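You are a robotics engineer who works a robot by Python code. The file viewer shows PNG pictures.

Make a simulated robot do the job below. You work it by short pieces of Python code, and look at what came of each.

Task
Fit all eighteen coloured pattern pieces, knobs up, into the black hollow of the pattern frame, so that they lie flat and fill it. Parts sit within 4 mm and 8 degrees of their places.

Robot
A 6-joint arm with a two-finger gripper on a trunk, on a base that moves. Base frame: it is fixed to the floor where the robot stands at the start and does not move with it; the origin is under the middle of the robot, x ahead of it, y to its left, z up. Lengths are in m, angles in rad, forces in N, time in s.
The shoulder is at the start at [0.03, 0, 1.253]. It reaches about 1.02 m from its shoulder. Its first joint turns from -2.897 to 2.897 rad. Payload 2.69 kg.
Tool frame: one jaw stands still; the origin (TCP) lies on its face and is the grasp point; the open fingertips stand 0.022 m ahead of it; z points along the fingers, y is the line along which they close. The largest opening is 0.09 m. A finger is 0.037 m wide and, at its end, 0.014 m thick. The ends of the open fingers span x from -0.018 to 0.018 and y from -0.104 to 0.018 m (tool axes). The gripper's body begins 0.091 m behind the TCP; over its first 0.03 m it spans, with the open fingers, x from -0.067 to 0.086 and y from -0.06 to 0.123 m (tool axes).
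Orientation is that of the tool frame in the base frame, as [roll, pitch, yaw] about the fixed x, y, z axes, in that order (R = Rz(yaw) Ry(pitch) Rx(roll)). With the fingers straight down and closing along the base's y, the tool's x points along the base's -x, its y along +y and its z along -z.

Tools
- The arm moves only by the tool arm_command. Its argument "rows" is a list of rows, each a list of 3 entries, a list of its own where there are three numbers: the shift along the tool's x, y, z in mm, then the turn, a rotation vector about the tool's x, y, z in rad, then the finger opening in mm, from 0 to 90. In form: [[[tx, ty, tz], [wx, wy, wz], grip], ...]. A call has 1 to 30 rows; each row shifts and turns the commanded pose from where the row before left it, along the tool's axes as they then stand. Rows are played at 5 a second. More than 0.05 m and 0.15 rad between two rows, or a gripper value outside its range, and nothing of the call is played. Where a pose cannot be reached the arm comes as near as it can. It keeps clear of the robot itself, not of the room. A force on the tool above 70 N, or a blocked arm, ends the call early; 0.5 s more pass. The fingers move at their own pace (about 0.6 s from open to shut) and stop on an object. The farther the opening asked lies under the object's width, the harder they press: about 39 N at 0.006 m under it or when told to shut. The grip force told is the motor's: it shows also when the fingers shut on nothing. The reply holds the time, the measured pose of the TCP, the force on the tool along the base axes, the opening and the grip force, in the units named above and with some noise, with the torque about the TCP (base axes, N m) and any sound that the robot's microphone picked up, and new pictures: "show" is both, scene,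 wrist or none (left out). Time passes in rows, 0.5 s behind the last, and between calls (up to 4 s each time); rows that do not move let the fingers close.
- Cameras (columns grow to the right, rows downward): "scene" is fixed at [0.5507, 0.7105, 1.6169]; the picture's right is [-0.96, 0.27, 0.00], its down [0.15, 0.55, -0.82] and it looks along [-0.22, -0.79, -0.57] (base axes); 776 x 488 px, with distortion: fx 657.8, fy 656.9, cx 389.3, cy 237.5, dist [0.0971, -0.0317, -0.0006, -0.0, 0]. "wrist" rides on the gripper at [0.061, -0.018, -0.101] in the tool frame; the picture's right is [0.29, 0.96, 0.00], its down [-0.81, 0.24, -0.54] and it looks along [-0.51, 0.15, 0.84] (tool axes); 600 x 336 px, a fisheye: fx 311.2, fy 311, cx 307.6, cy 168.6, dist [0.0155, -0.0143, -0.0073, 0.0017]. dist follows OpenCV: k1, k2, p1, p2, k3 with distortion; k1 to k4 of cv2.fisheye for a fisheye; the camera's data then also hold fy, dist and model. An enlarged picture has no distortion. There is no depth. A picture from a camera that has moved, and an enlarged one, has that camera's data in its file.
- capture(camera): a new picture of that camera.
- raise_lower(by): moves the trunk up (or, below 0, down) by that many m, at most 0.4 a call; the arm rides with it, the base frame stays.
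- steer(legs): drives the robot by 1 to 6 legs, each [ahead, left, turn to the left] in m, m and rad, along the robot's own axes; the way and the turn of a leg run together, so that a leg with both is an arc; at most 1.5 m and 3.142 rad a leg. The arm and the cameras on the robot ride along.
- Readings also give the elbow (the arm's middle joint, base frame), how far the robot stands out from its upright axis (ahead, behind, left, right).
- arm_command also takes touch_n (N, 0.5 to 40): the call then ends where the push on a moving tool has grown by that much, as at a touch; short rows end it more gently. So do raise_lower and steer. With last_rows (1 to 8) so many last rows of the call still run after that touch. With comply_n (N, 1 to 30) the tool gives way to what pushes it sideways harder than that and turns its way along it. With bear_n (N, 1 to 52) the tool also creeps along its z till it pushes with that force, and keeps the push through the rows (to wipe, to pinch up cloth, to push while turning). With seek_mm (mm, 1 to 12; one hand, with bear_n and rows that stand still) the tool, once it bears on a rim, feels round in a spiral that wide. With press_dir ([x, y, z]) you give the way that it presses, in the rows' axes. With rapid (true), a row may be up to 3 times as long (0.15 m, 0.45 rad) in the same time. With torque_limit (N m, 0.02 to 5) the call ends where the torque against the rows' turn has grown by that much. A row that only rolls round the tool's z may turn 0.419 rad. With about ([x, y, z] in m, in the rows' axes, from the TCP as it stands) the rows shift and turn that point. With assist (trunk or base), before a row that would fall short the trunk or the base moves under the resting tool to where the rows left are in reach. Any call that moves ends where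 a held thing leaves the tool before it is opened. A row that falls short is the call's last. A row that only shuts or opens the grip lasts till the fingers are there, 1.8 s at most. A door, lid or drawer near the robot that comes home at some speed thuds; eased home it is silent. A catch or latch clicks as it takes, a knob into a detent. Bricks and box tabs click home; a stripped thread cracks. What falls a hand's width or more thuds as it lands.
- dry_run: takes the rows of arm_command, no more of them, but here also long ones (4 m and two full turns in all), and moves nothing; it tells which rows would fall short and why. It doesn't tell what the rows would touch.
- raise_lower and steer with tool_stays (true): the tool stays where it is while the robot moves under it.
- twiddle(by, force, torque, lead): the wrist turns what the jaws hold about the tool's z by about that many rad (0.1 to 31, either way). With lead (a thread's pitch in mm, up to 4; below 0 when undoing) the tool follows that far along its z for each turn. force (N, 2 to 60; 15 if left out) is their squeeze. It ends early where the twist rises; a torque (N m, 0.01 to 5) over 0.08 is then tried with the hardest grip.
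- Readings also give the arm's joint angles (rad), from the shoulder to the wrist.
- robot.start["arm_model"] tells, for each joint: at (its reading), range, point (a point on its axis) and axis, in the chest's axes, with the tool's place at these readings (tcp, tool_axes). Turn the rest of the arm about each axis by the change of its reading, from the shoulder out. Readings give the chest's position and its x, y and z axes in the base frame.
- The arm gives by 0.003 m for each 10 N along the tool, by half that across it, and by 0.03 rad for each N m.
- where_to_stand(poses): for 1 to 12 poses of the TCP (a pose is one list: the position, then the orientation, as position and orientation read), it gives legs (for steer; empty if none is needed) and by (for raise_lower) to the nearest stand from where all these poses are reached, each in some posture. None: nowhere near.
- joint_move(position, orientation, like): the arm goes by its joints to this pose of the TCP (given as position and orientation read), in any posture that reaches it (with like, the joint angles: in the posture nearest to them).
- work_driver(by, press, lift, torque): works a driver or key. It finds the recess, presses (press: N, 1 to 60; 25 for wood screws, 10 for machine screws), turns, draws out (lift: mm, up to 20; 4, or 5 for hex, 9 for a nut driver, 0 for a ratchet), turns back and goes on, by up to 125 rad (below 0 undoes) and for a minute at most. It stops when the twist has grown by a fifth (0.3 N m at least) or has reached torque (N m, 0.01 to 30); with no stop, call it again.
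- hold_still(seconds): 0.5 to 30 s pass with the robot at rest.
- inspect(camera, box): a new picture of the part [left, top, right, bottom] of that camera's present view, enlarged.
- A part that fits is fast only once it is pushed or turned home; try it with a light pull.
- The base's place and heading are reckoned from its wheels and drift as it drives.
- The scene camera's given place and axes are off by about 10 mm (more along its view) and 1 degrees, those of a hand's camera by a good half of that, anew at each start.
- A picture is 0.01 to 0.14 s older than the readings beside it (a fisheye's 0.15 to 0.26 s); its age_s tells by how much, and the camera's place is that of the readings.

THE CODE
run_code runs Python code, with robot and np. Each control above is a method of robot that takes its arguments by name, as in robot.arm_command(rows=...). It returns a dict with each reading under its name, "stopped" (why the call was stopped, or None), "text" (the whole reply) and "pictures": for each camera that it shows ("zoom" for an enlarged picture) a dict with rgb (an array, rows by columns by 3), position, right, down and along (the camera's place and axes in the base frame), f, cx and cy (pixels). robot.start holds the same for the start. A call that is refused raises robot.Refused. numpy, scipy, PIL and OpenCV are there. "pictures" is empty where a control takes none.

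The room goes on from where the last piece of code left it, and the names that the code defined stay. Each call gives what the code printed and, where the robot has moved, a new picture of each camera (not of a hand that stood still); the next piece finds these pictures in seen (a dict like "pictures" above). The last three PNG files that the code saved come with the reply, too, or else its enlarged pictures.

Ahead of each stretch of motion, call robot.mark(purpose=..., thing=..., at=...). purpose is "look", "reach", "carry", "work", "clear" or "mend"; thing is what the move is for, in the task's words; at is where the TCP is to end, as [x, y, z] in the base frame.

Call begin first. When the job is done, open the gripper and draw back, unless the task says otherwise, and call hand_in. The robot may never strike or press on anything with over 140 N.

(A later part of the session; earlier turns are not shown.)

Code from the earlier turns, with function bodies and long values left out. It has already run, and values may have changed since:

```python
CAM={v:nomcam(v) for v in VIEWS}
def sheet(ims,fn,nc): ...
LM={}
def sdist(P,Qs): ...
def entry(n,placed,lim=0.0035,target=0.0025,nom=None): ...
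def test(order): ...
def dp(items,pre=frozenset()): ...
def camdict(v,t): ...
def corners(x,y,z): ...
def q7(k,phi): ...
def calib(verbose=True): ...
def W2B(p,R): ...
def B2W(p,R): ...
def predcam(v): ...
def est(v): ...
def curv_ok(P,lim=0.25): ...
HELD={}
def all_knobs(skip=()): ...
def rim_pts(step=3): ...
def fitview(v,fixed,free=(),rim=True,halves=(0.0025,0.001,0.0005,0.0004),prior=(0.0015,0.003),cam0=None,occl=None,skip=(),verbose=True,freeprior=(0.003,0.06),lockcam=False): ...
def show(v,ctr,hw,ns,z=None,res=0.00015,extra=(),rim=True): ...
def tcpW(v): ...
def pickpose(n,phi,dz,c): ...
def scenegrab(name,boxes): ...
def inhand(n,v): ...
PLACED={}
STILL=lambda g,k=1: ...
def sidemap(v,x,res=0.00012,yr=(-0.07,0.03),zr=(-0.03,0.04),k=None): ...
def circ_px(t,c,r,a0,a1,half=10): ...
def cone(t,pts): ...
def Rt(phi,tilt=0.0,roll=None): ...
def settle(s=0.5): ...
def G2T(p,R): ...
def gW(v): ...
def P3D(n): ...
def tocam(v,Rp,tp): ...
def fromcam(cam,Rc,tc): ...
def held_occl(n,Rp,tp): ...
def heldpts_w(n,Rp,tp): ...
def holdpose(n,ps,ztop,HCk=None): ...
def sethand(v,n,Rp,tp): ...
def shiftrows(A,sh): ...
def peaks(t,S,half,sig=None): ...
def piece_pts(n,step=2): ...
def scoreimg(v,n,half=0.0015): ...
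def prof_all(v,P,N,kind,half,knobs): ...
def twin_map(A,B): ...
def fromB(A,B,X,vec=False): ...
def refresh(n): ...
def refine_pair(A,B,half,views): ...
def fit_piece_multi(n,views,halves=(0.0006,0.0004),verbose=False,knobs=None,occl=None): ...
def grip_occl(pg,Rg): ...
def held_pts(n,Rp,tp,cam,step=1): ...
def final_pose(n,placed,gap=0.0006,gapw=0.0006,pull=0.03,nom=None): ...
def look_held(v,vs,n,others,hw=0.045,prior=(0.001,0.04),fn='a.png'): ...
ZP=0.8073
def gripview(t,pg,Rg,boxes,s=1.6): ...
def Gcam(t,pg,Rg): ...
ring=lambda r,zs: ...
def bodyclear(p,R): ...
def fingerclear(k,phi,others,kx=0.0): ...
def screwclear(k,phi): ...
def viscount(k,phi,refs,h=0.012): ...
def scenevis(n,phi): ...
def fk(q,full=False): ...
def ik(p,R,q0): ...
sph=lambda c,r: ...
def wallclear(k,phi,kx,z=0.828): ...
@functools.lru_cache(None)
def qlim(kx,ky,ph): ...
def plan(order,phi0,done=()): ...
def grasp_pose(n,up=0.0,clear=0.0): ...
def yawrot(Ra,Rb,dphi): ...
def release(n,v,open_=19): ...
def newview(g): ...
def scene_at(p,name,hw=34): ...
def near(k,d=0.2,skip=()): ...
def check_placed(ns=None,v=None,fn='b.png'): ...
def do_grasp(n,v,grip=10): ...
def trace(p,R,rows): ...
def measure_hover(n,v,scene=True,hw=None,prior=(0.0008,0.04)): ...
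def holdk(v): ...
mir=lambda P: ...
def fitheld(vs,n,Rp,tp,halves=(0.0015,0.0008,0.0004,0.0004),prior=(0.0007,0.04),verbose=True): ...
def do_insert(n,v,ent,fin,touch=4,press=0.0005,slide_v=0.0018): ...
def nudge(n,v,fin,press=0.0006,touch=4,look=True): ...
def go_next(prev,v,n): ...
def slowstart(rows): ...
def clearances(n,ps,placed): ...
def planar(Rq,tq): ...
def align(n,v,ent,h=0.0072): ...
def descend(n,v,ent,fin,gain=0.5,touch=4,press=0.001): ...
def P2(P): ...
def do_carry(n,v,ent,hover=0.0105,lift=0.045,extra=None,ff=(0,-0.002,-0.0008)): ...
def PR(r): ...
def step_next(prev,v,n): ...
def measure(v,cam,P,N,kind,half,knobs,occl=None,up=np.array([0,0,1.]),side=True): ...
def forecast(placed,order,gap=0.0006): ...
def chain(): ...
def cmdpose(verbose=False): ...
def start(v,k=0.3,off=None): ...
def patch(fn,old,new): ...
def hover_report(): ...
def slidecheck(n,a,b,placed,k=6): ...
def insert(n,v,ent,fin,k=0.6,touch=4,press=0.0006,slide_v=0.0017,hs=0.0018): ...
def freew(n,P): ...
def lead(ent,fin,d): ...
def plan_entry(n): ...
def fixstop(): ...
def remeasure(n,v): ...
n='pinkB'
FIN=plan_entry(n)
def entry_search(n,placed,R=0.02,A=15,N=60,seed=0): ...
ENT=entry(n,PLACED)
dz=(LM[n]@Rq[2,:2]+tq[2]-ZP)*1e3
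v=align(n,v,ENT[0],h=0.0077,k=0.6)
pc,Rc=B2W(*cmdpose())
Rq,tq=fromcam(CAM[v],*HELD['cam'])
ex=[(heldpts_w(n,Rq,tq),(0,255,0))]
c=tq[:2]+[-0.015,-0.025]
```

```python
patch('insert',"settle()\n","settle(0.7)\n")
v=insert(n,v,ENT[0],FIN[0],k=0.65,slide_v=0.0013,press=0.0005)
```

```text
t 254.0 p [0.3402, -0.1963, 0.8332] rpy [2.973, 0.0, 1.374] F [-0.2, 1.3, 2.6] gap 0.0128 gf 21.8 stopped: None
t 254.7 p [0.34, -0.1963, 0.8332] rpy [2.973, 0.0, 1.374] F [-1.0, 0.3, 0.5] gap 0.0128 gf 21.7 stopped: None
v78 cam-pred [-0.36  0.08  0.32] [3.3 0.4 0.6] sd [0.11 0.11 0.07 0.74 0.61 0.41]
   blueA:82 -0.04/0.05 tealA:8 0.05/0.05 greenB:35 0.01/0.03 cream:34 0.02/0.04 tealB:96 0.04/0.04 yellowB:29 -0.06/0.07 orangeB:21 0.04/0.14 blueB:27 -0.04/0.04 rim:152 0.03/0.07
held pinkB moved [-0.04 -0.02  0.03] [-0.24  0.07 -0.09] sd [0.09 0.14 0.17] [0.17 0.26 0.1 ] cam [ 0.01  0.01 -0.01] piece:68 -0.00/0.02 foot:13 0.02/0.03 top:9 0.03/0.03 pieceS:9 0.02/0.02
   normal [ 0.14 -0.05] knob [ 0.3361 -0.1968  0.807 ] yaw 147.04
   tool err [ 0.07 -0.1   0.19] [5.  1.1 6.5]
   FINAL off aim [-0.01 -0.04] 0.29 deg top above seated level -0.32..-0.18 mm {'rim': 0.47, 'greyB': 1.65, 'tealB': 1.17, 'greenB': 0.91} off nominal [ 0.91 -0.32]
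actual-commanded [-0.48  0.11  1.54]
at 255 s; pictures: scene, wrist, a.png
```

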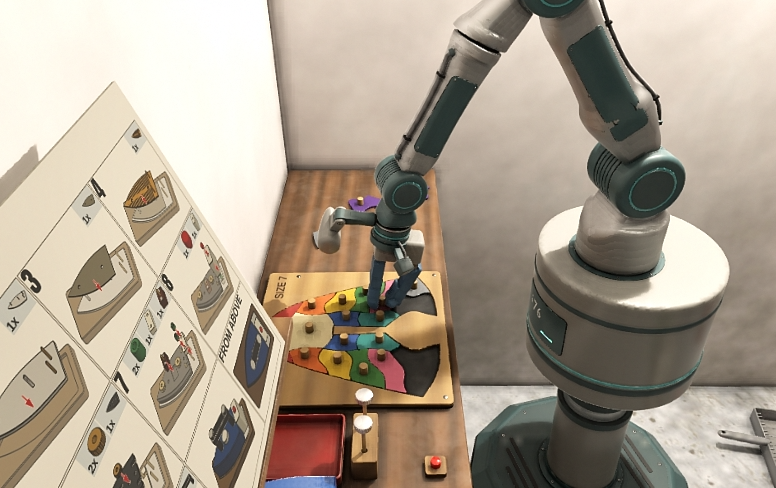

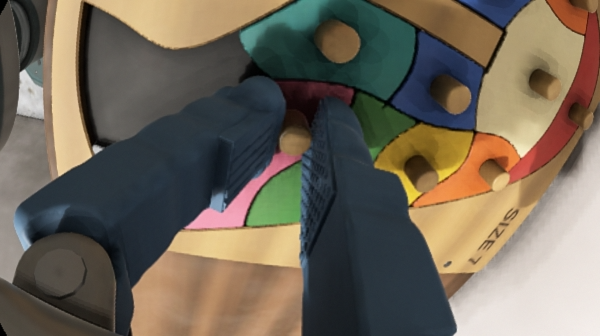

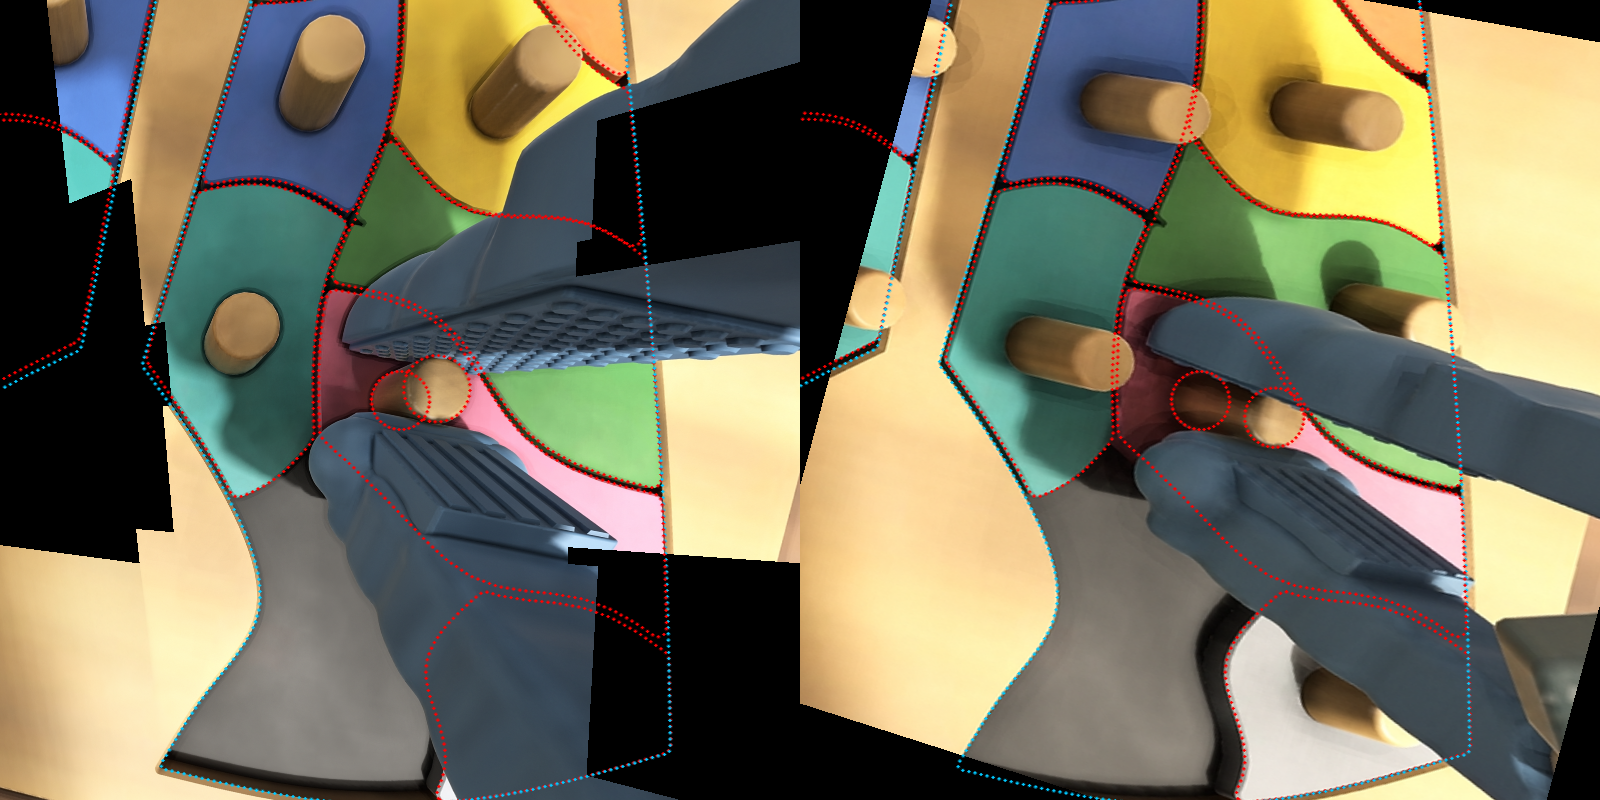

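```python
v=step_next('pinkB',v,'purpleA'); n='purpleA'; print('wall clearance now %.0f'%(bodyclear(*tcpW(v))*1e3))
```

```text
t 255.5 p [0.3398, -0.1961, 0.8333] rpy [2.974, -0.001, 1.377] F [0.7, -0.2, 1.5] gap 0.0189 gf 0.1 stopped: None
rows 14 detour 0 wall clearance 70 q5,q6,q7 [-0.06  0.34  0.47] [0.28 0.52 1.77]
t 259.5 p [0.1607, -0.5721, 0.8563] rpy [2.969, 0.001, 1.395] F [-0.6, -0.7, -0.4] gap 0.0189 gf 0.1 stopped: None
t 260.0 p [0.1609, -0.5717, 0.8559] rpy [2.972, 0.001, 1.398] F [0.1, 0.6, -0.5] gap 0.0189 gf 0.1 stopped: None
v79 cam-pred [0.13 0.44 0.18] [ 0.9  1.3 -0.2] sd [0.29 0.3  0.33 1.99 1.63 0.77]
   purpleA:51 -0.00/0.02 purpleB:58 0.05/0.05
he [ 0.0575 -0.0187 -0.1024] [-5.  -0.6 10.3] Y [-2.3  2.   1.6 -0.5  0.5 -5.1 -2.2] rms [0.45 0.5  0.43 1.45 1.1  0.93]
reach err [0.86 0.07 2.17] [3.5 5.6 0.9]
pinkB moved [-1.21  0.46] 0.59 deg w 125 mad 0.05
      off nominal [-0.3   0.14] 0.51 deg
greyB moved [-0.05 -0.04] -0.08 deg w 93 mad 0.05
      off nominal [-0.41 -0.4 ] 0.18 deg
tealB moved [ 0. -0.] -0.01 deg w 48 mad 0.04
      off nominal [0.91 0.1 ] -0.41 deg
greenB moved [-0.04 -0.05] 0.01 deg w 56 mad 0.04
      off nominal [ 1.23 -0.22] 0.04 deg
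release shift in tool x,y [ 0.22 -1.26] {'rim': 0.61, 'greyB': 1.15, 'tealB': 0.78, 'greenB': 1.82}
wall clearance now 70
at 260 s; pictures: scene, wrist, a.png
```

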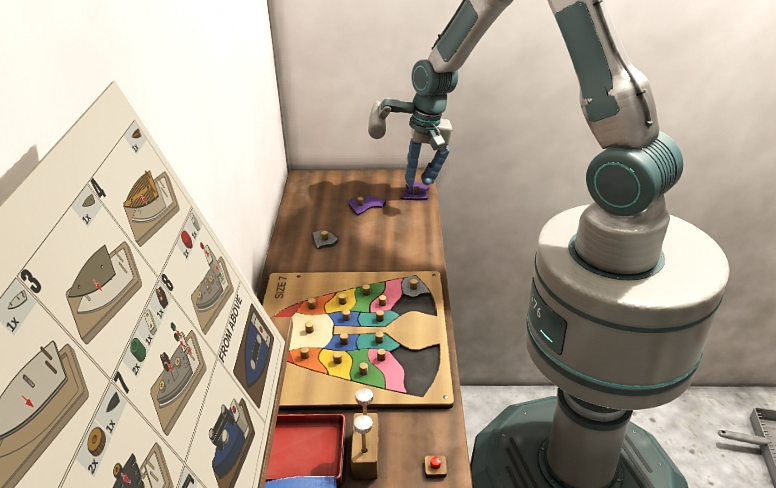

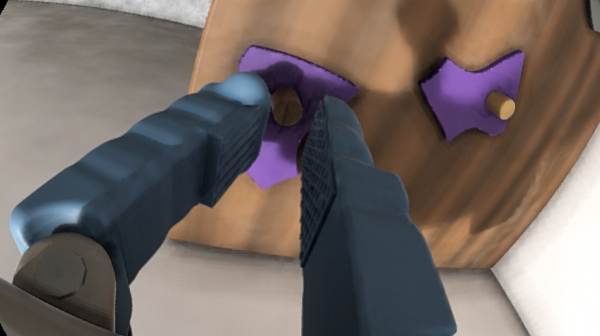

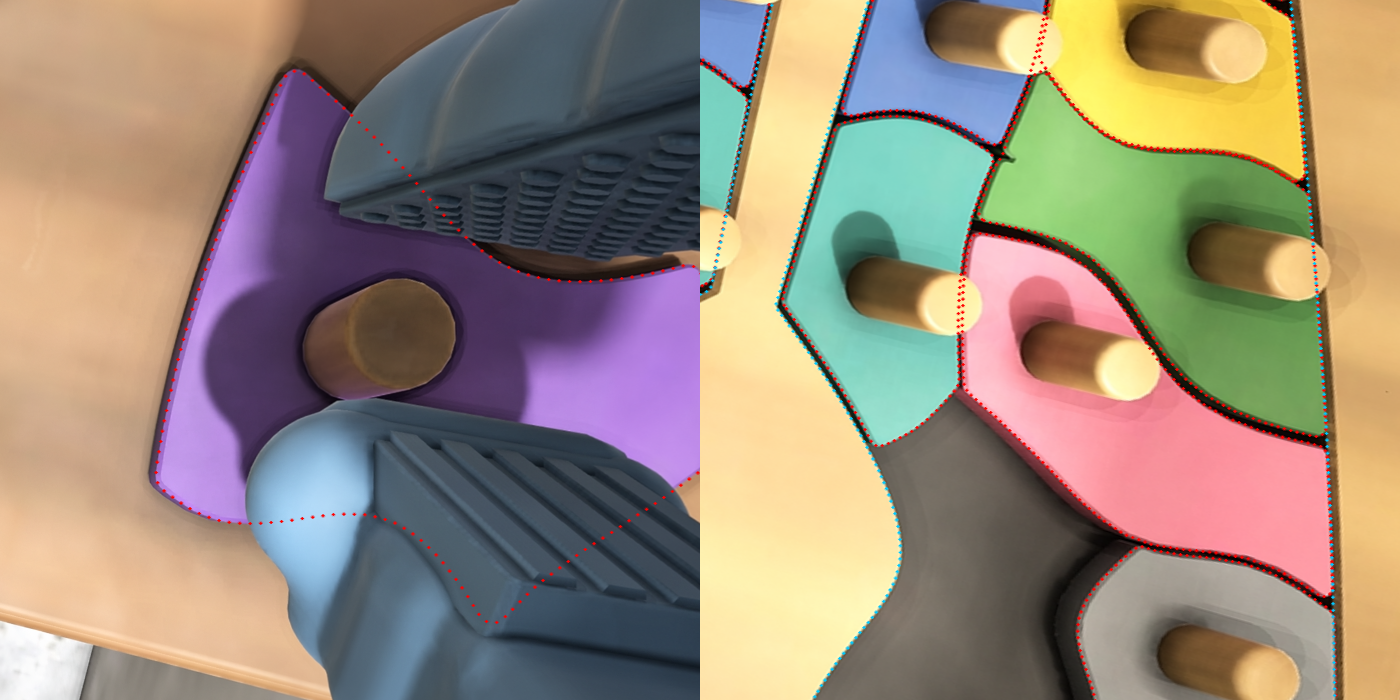

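```python
v=do_grasp(n,v); FIN=plan_entry(n); ENT=entry(n,PLACED); print(clearances(n,ENT[0],PLACED))
```

```text
t 261.6 p [0.1632, -0.5714, 0.828] rpy [2.967, 0.008, 1.396] F [-0.9, -0.4, 0.7] gap 0.0132 gf 12.9 stopped: None
t 262.1 p [0.1632, -0.5719, 0.828] rpy [2.969, 0.007, 1.396] F [-0.1, -0.1, 2.1] gap 0.0128 gf 18.1 stopped: None
v80 cam-pred [0.02 0.45 0.12] [0.3 0.1 0.2] sd [0.37 0.41 0.59 2.33 2.34 1.96]
   purpleB:39 0.01/0.04
held purpleA moved [-0.1   0.7   0.02] [ 0.39 -0.08 -0.81] sd [0.14 0.23 0.15] [0.15 0.14 0.12] cam [-0.12  0.05  0.28] piece:116 -0.00/0.02 foot:16 -0.02/0.03 top:13 0.03/0.03 pieceS:16 -0.01/0.08
   foot [ 0.52 -4.72 25.6 ] normal in level frame [-0.4  -0.02] z 0.8014 tool err [ 0.48  0.1  -0.2 ]
final (array([ 0.02110333, -0.08635777,  0.11997094]), np.float64(0.6387827443008622), np.float64(1.859028076073755))
0.0035 0.71 [-0.04 -0.05  0.12] [0.71 0.69 0.68 0.67 0.65 0.64]
0.006 0.71 [-0.04 -0.05  0.12] [0.71 0.69 0.68 0.67 0.65 0.64]
0.01 0.71 [-0.04 -0.05  0.12] [0.71 0.69 0.68 0.67 0.65 0.64]
{'rim': 0.78, 'greyB': 0.98, 'tealB': 1.56, 'pinkB': 0.71}
at 262 s; pictures: scene, wrist, a.png
```

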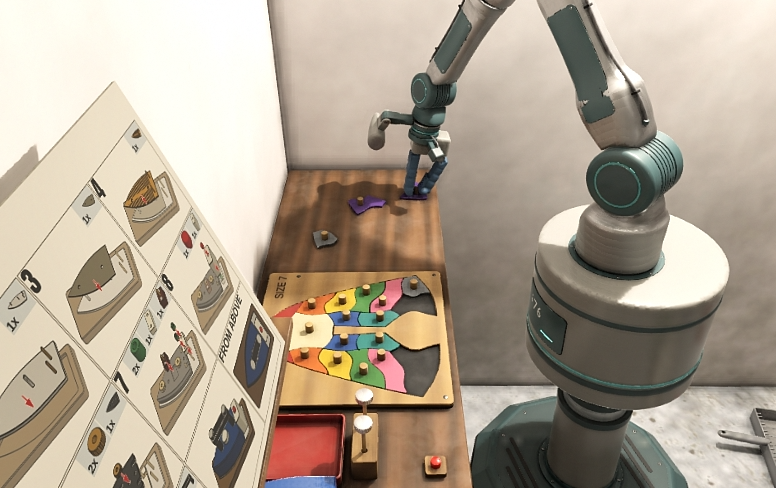

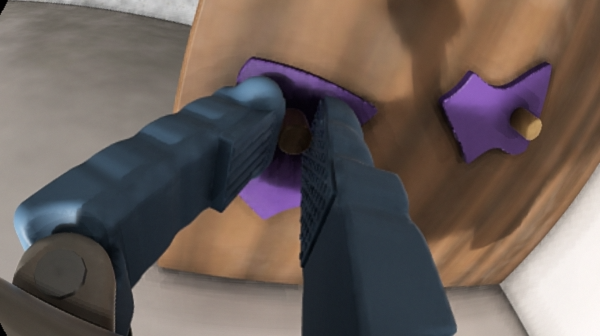

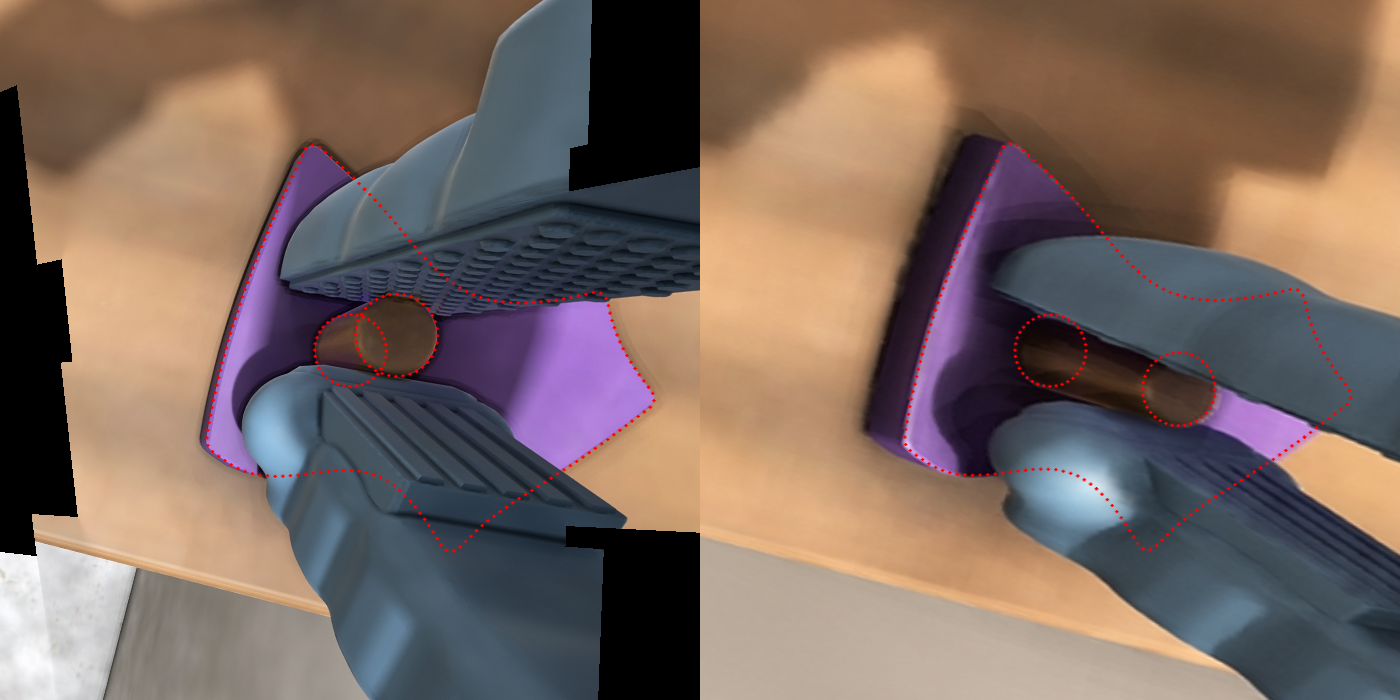

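```python
patch('do_carry',"    settle()\n","    settle(0.7)\n")
v=do_carry(n,v,ENT[0],hover=0.0105,ff=(0,0,-0.0003)); Rq,tq=measure_hover(n,v,prior=(0.0008,0.02)); hover_report(); dz=(LM[n]@Rq[2,:2]+tq[2]-ZP)*1e3; print(dz.min(),dz.max())
```

```text
rows 17 wall clearance on the way 70 mm q5,q6,q7 range [ 0.27  0.47 -0.49] [0.37 0.56 0.49]
t 266.1 p [0.2621, -0.1728, 0.8437] rpy [2.97, 0.009, -3.119] F [-0.7, 0.6, -0.9] gap 0.0128 gf 17.9 stopped: None
t 266.8 p [0.2622, -0.1728, 0.8436] rpy [2.97, 0.009, -3.119] F [-0.4, -0.1, 0.3] gap 0.0128 gf 18.0 stopped: None
v81 cam-pred [-0.36 -0.45 -0.03] [1.  0.2 0.9] sd [0.16 0.22 0.2  0.94 1.29 0.75]
   greenB:5 0.04/0.04 pinkA:2 0.09/0.11 tealB:9 0.02/0.03 pinkB:10 0.06/0.06 greyB:48 -0.02/0.04 rim:67 -0.00/0.03
held purpleA moved [ 0.12  0.36 -0.45] [ 0.2  -0.23  0.03] sd [0.06 0.1  0.13] [0.17 0.09 0.07] cam [ 0.01 -0.   -0.11] piece:124 0.02/0.02 foot:10 -0.02/0.03 top:11 0.10/0.10 pieceS:60 0.04/0.06
   normal [ 0.01 -0.27] knob [ 0.2617 -0.1798  0.8176] yaw 100.63
   tool err [-1.72 -0.9   0.19] [ 1.3  4.  -0. ]
off entry [-1.74 -0.51] 0.02 deg {'rim': -0.88, 'greyB': -0.16, 'tealB': 3.09, 'pinkB': 1.61} height 10.3
actual-commanded [-1.42 -0.6   0.2 ]
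10.166938100399037 10.514552616253559
at 267 s; pictures: scene, wrist, a.png
```

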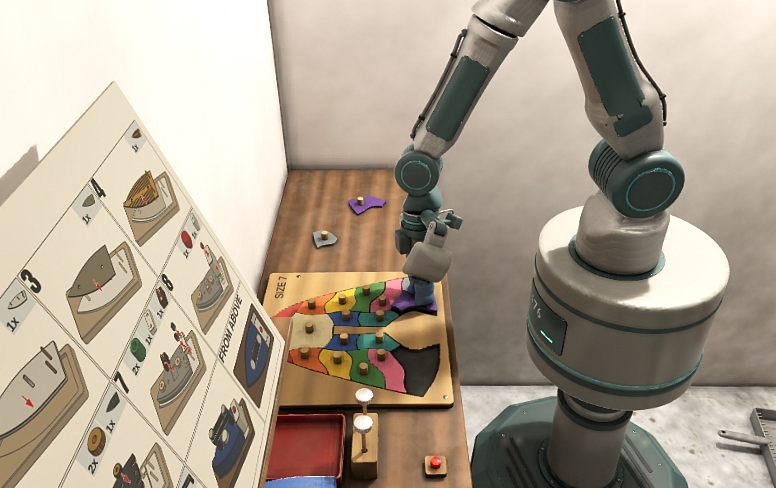

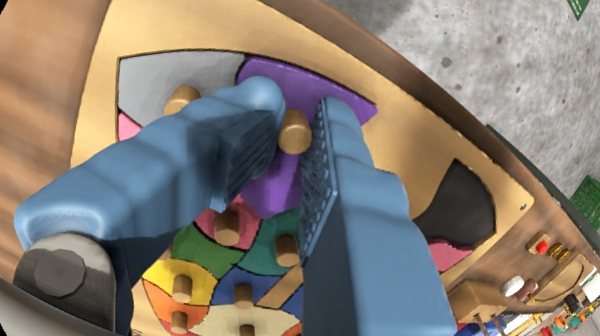

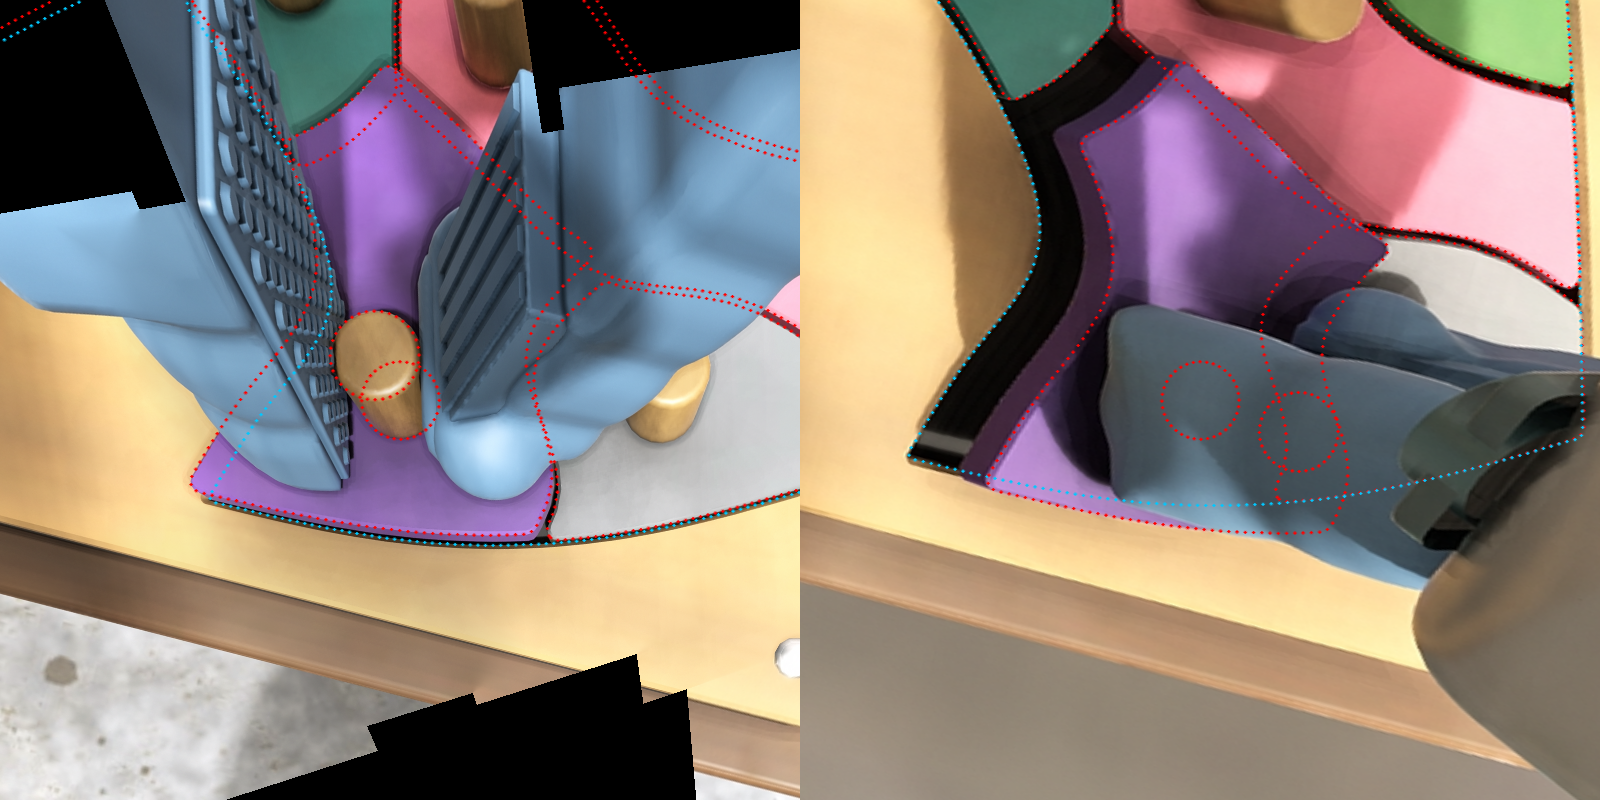

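```python
v=align(n,v,ENT[0],h=0.0073,k=0.7); pc,Rc=B2W(*cmdpose()); print('actual-commanded',((tcpW(v)[0]-pc)*1e3).round(2))
```

```text
t 268.1 p [0.2616, -0.1727, 0.8427] rpy [2.976, 0.006, -3.119] F [0.9, 0.2, -0.1] gap 0.0128 gf 17.3 stopped: None
t 268.8 p [0.2616, -0.1726, 0.8427] rpy [2.976, 0.006, -3.119] F [-0.2, 0.4, 0.1] gap 0.0128 gf 17.9 stopped: None
v82 cam-pred [-0.28 -0.41 -0.44] [-0.7  0.9  1. ] sd [0.17 0.2  0.19 0.91 1.41 0.7 ]
   greenB:4 0.02/0.06 pinkA:3 0.08/0.08 tealB:8 0.02/0.02 pinkB:9 0.07/0.07 greyB:56 -0.02/0.03 rim:68 0.01/0.03
held purpleA moved [ 0.01  0.   -0.08] [0.11 0.01 0.04] sd [0.06 0.09 0.12] [0.16 0.09 0.07] cam [-0.01  0.01 -0.11] piece:126 0.02/0.02 foot:8 -0.02/0.02 top:14 0.11/0.11 pieceS:56 0.04/0.05
   normal [0.22 0.12] knob [ 0.2622 -0.1796  0.815 ] yaw 100.65
   tool err [-1.14 -0.22  0.39] [-3.8  3.4  0.3]
   off entry [-1.26 -0.36] 0.05 deg height 7.5..7.9 clearances {'rim': -0.39, 'greyB': 0.32, 'tealB': 2.63, 'pinkB': 1.4}
actual-commanded [-2.17 -0.64  0.56]
at 269 s; pictures: scene, wrist, a.png
```

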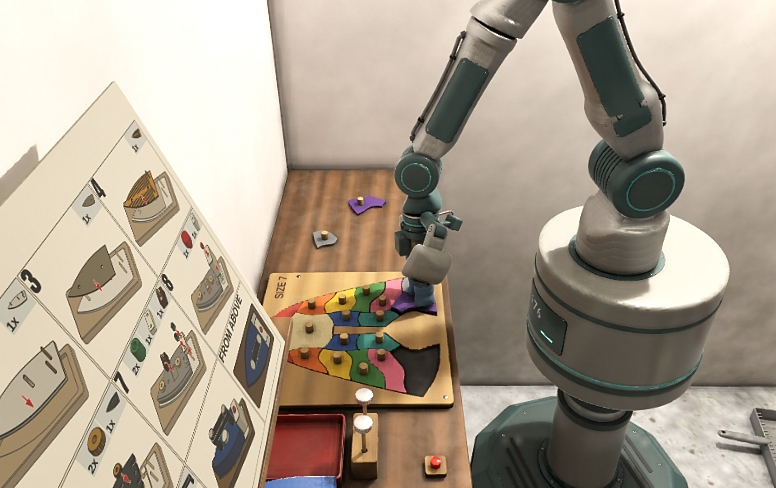

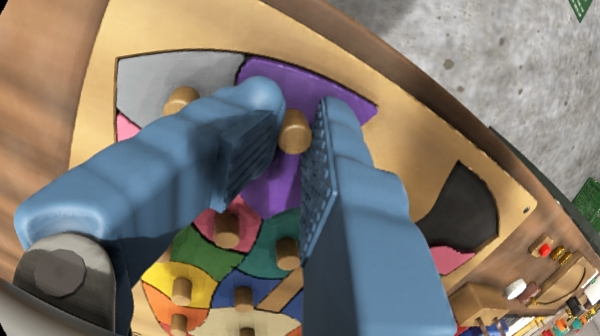

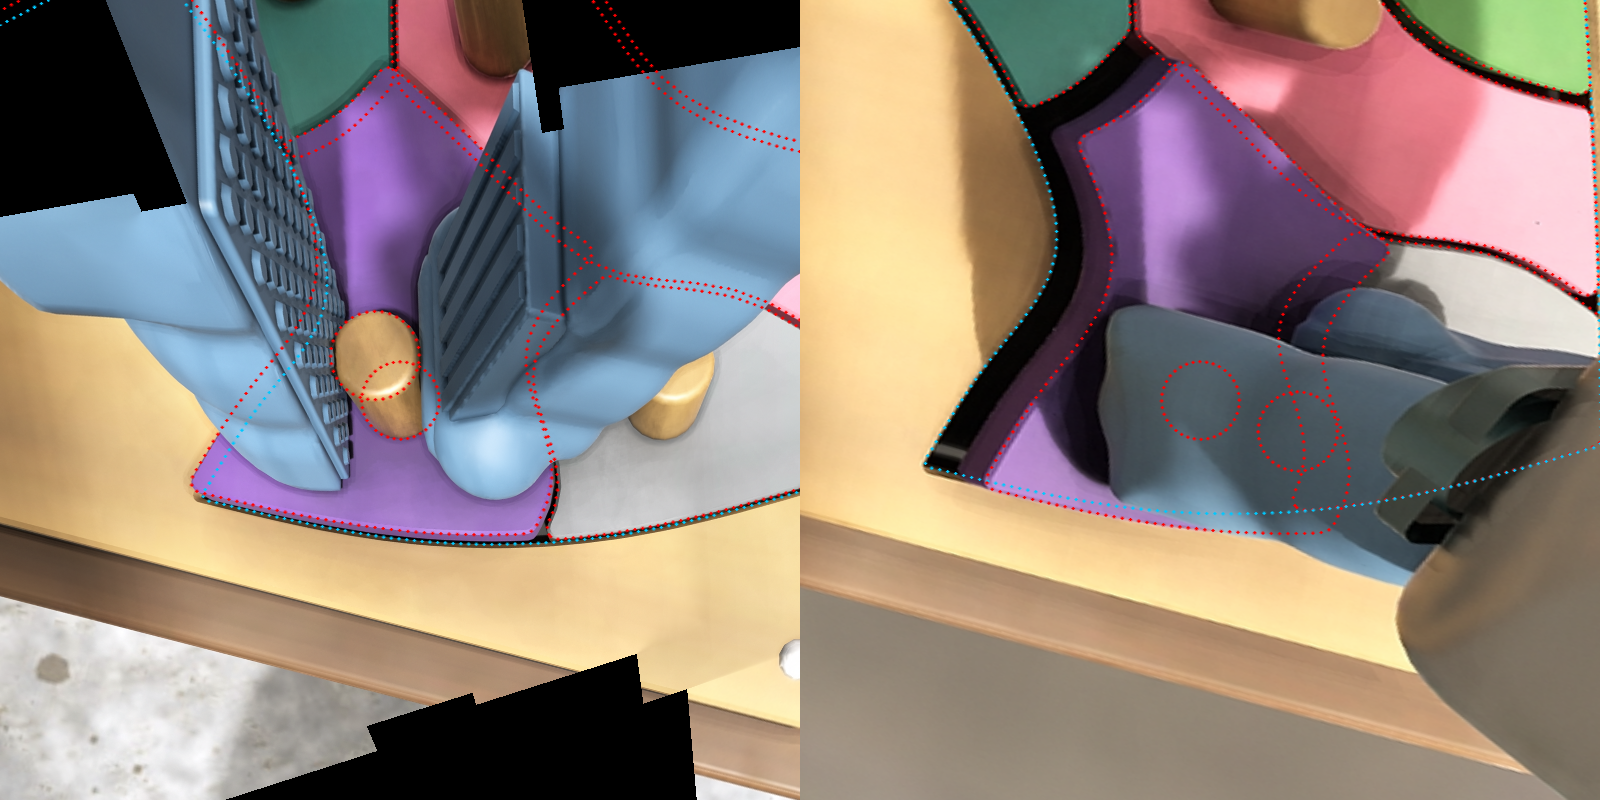

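```python
v=insert(n,v,ENT[0],ENT[0],k=0.88,slide_v=0.0013,press=0.0005)
```

```text
t 270.6 p [0.2634, -0.1722, 0.8333] rpy [2.978, 0.013, -3.118] F [0.1, -0.9, -0.6] gap 0.0128 gf 17.7 stopped: None
t 271.3 p [0.2633, -0.1721, 0.8332] rpy [2.978, 0.013, -3.118] F [1.1, 0.5, 0.5] gap 0.0128 gf 17.7 stopped: None
v83 cam-pred [ 0.15 -0.54  0.7 ] [-1.3 -0.1  0.8] sd [0.2  0.19 0.19 0.98 1.75 0.64]
   greenB:1 0.04/0.04 pinkA:2 0.22/0.24 tealB:7 -0.06/0.06 pinkB:11 -0.09/0.09 greyB:56 -0.02/0.03 rim:64 0.01/0.02
held purpleA moved [ 0.07  0.04 -0.24] [ 0.17 -0.08  0.16] sd [0.06 0.09 0.12] [0.17 0.1  0.07] cam [ 0.03  0.   -0.1 ] piece:127 0.01/0.02 foot:9 -0.02/0.02 top:11 0.12/0.12 pieceS:67 0.04/0.07
   normal [-0.32  0.13] knob [ 0.2644 -0.179   0.8073] yaw 100.81
   tool err [0.88 0.44 0.67] [-5.2 -4.2  1. ]
   FINAL off aim [1.03 0.32] 0.20 deg top above seated level -0.13..0.38 mm {'rim': 0.06, 'greyB': 0.92, 'tealB': 0.48, 'pinkB': 0.16} off nominal [0.99 0.27]
actual-commanded [-1.09 -0.14  1.19]
at 271 s; pictures: scene, wrist, a.png
```

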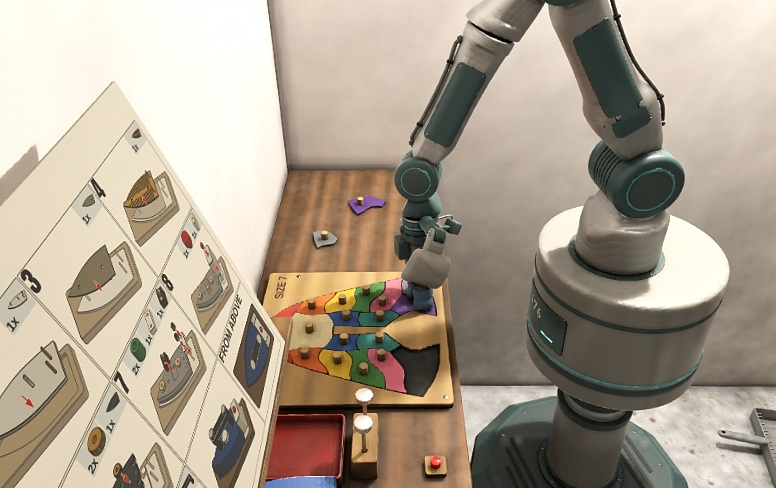

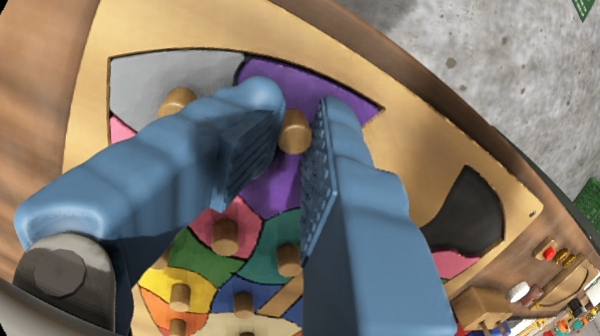

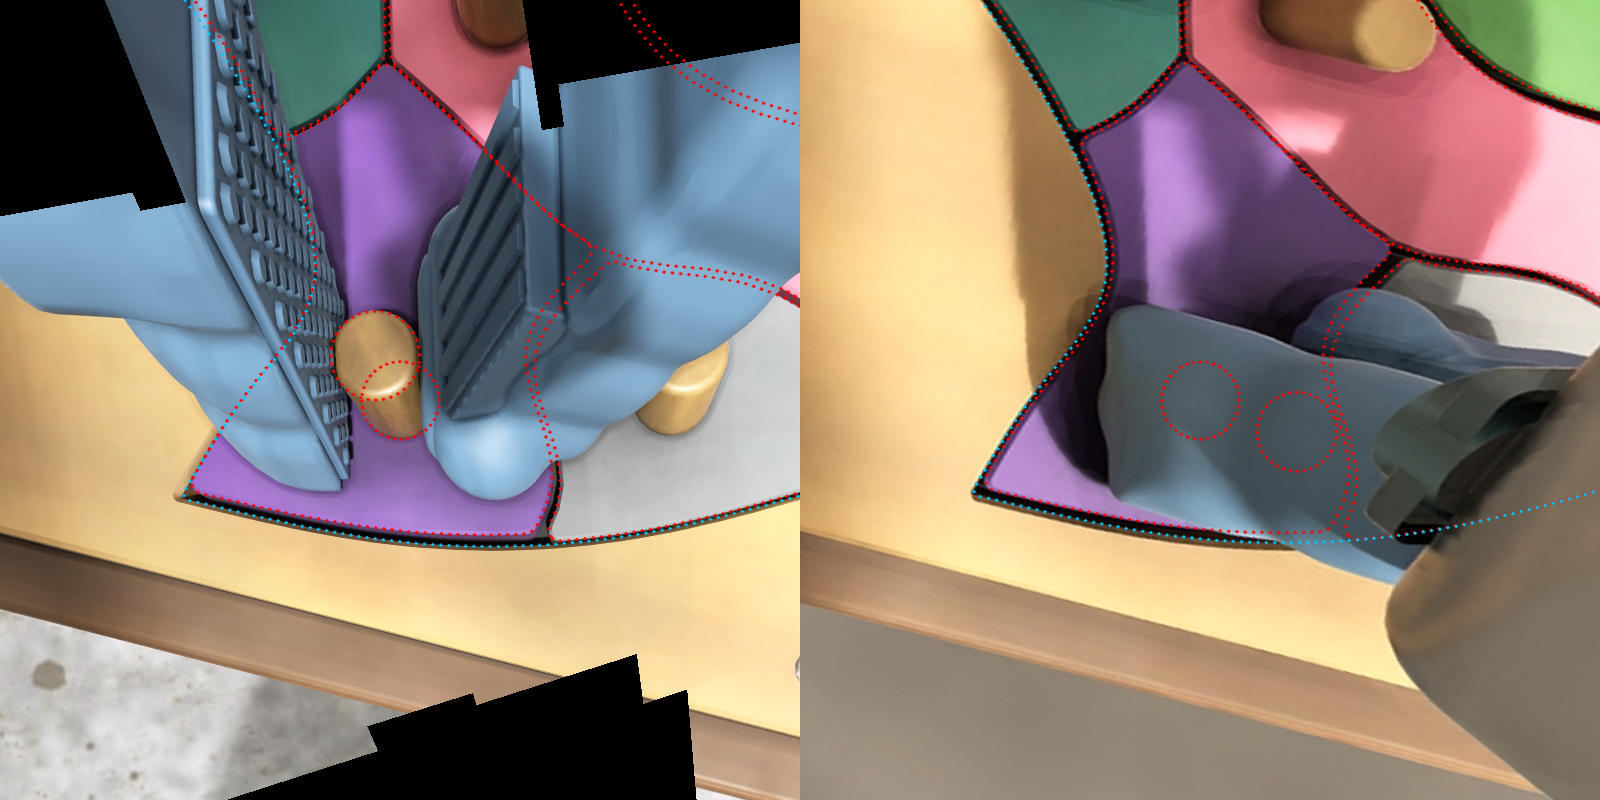

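```python
v=step_next('purpleA',v,'greyA'); n='greyA'; print('wall clearance now %.0f'%(bodyclear(*tcpW(v))*1e3))
```

```text
t 272.1 p [0.2632, -0.1719, 0.8331] rpy [2.978, 0.011, -3.118] F [0.1, -0.3, 0.5] gap 0.019 gf 0.1 stopped: None
rows 11 detour 0 wall clearance 58 q5,q6,q7 [ 0.21  0.51 -0.52] [ 0.36  0.93 -0.43]
t 275.5 p [0.3994, -0.4377, 0.8542] rpy [2.968, 0.001, 2.972] F [-0.6, 0.3, -0.5] gap 0.019 gf 0.0 stopped: None
t 276.0 p [0.4003, -0.4395, 0.8546] rpy [2.968, 0.001, 2.972] F [0.2, 0.6, 0.9] gap 0.019 gf 0.1 stopped: None
v84 cam-pred [-0.48  0.63 -0.2 ] [-0.1 -1.  -1.2] sd [0.19 0.13 0.09 0.61 1.18 0.45]
   purpleB:55 0.03/0.04 greyA:42 -0.01/0.02 rim:20 -0.02/0.07
he [ 0.0575 -0.0187 -0.1023] [-5.  -0.6 10.3] Y [-2.3  1.9  1.6 -0.5  0.5 -5.2 -2.1] rms [0.44 0.5  0.43 1.42 1.08 0.93]
reach err [0.04 0.01 0.47] [-0.4  0.2  3.8]
purpleA moved [-0.13 -0.6 ] 0.34 deg w 45 mad 0.05
      off nominal [ 0.86 -0.33] 0.72 deg
greyB moved [ 0.1  -0.16] -0.06 deg w 26 mad 0.07
      off nominal [-0.31 -0.55] 0.12 deg
tealB moved [0.03 0.  ] -0.05 deg w 35 mad 0.04
      off nominal [0.94 0.1 ] -0.46 deg
pinkB moved [ 0.27 -0.24] -0.20 deg w 42 mad 0.06
      off nominal [-0.04 -0.11] 0.31 deg
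release shift in tool x,y [ 0.15 -0.58] {'rim': 0.63, 'greyB': 0.5, 'tealB': 0.8, 'pinkB': 0.1}
wall clearance now 57
at 276 s; pictures: scene, wrist, a.png
```

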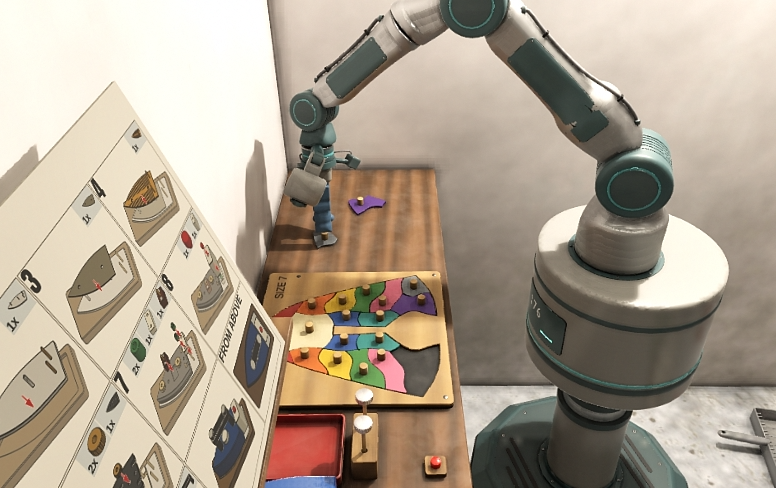

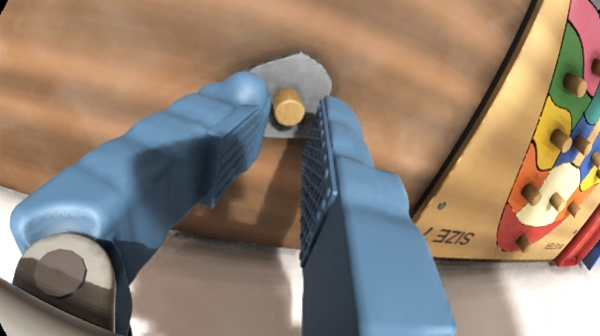

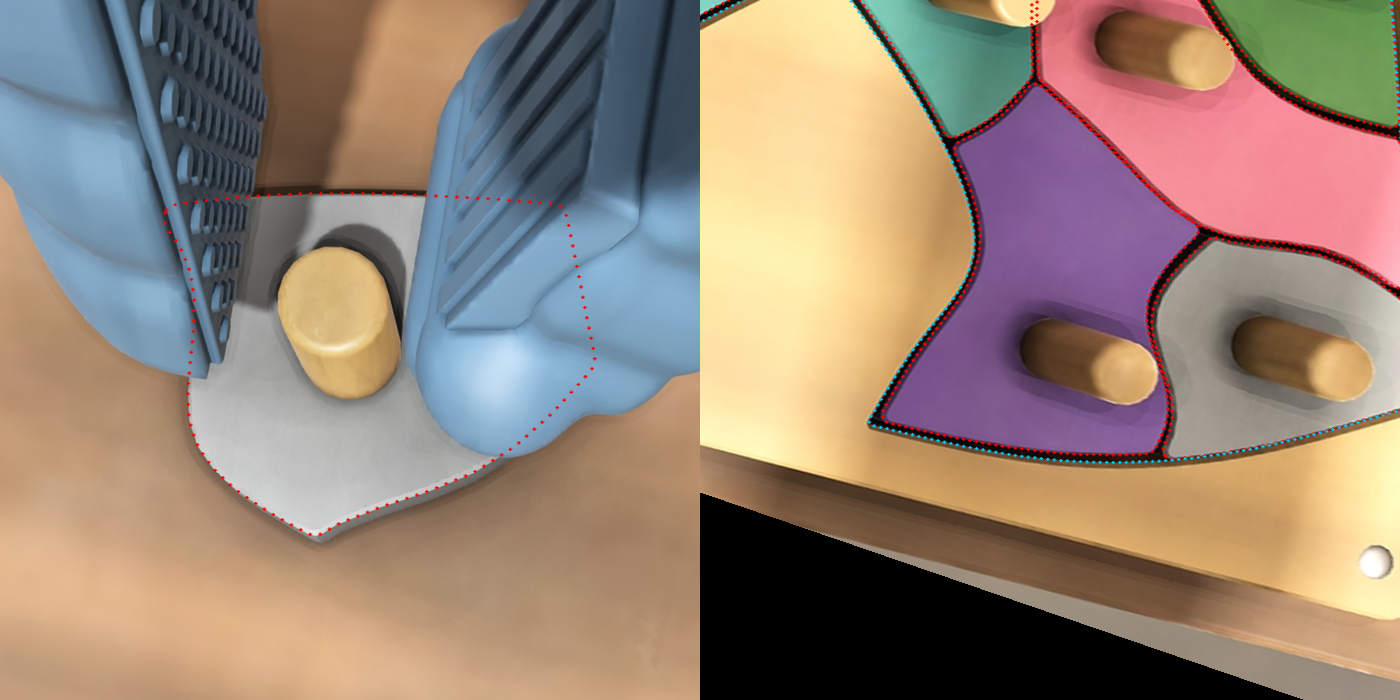

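```python
v=do_grasp(n,v); FIN=plan_entry(n)
```

```text
t 278.0 p [0.4012, -0.4356, 0.8275] rpy [2.972, -0.002, 2.967] F [1.0, 0.1, 0.7] gap 0.0128 gf 18.0 stopped: None
t 278.5 p [0.4005, -0.4348, 0.8286] rpy [2.969, 0.002, 2.968] F [-0.3, -0.4, 1.6] gap 0.0128 gf 18.1 stopped: None
v85 cam-pred [ 0.19  0.4  -0.82] [-0.1  0.1  0. ] sd [0.29 0.59 0.4  2.61 2.26 1.47]
   purpleB:30 -0.00/0.01 rim:5 0.00/0.03
held greyA moved [-0.31  0.19  0.17] [ 0.34 -0.24 -0.62] sd [0.08 0.31 0.27] [0.39 0.18 0.24] cam [-0.04  0.16  0.22] piece:52 -0.02/0.02 foot:8 0.01/0.06 top:12 -0.09/0.09 pieceS:41 -0.02/0.04
   foot [ 0.49 -4.36 26.19] normal in level frame [ 0.18 -0.38] z 0.8016 tool err [0.46 0.88 0.59]
final (array([0.10233822, 0.23670272, 0.12707218]), np.float64(0.41855949836644873), np.float64(1.2195425424932818))
0.0035 1.48 [-1.58 -3.16  0.37] [1.48 1.39 1.19 0.98 0.77 0.42]
0.006 1.83 [-2.81 -5.36  0.74] [1.83 1.67 1.4  1.13 0.84 0.42]
0.01 2.42 [-4.66 -8.83  1.33] [2.42 2.11 1.77 1.37 0.98 0.42]
at 279 s; pictures: scene, wrist, a.png
```

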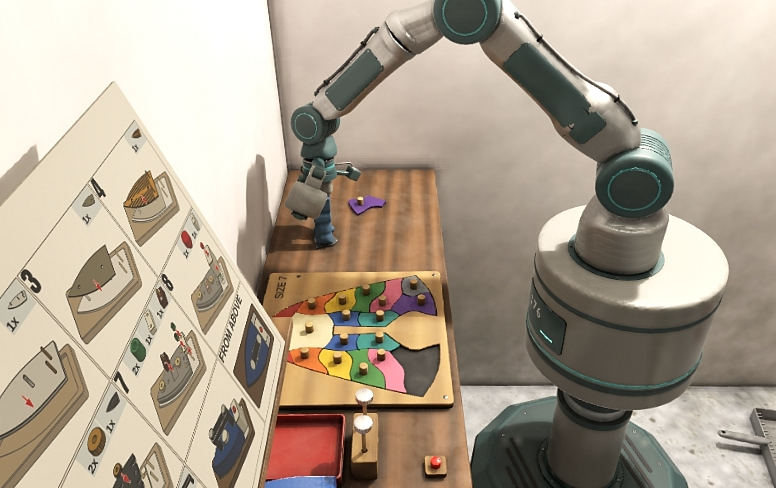

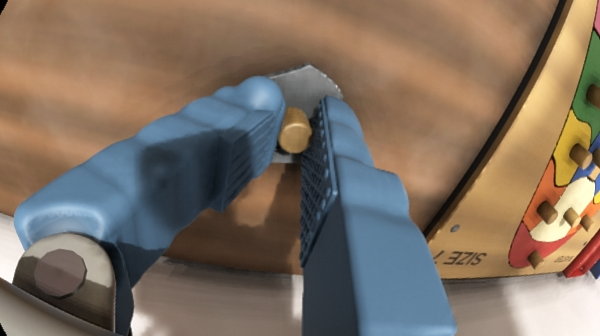

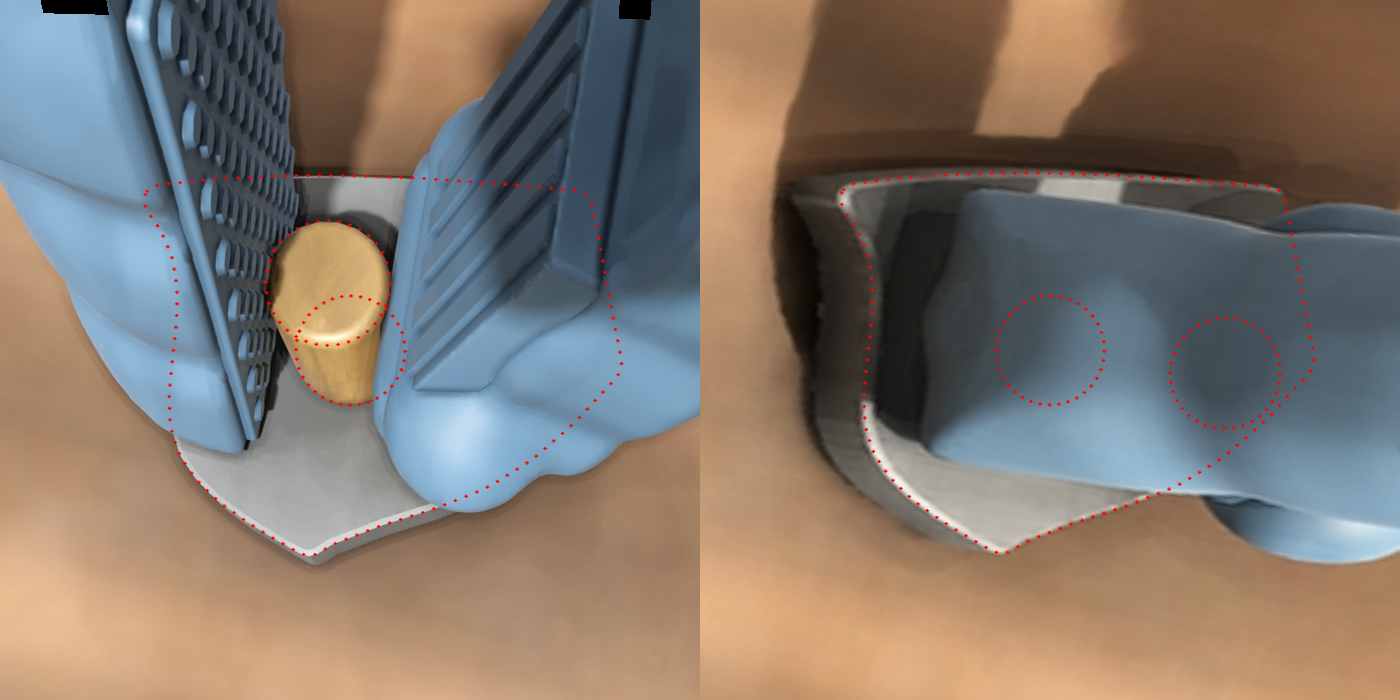

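```python
ENT=entry(n,PLACED,lim=0.009,pen=0.004)
v=do_carry(n,v,ENT[0],hover=0.0098,ff=(0.0005,0,0)); Rq,tq=measure_hover(n,v); hover_report()
```

```text
rows 22 wall clearance on the way 57 mm q5,q6,q7 range [-0.08  0.78 -1.88] [ 0.22  0.93 -0.51]
t 284.0 p [0.3127, -0.011, 0.8429] rpy [2.972, 0.003, -0.838] F [0.3, 0.3, 0.3] gap 0.0128 gf 17.8 stopped: None
t 284.7 p [0.3126, -0.0109, 0.8429] rpy [2.972, 0.003, -0.838] F [0.1, -0.1, -0.5] gap 0.0128 gf 17.7 stopped: None
v86 cam-pred [0.87 0.83 0.92] [-0.1  1.3  0.4] sd [0.21 0.19 0.09 1.31 1.43 0.46]
   greenL:80 0.03/0.06 tealA:13 0.12/0.12 purpleA:18 -0.00/0.04 pinkA:97 0.01/0.02 yellowA:28 0.01/0.03 rim:85 0.07/0.07
held greyA moved [-0.08 -0.07 -0.19] [-0.03 -0.    0.02] sd [0.1  0.08 0.13] [0.23 0.27 0.3 ] cam [-0.02  0.02 -0.  ] piece:52 -0.00/0.01 foot:12 0.11/0.11 top:15 0.02/0.02 pieceS:12 0.02/0.03
   normal [0.25 0.13] knob [ 0.3182 -0.0091  0.8163] yaw 141.26
   tool err [-1.21 -0.47 -0.59] [-1.8  4.2 -0.1]
off entry [-1.41 -0.6 ] 0.01 deg {'rim': 1.38, 'pinkA': 3.41} height 9.0
actual-commanded [-1.37 -0.15 -0.86]
at 285 s; pictures: scene, wrist, a.png
```

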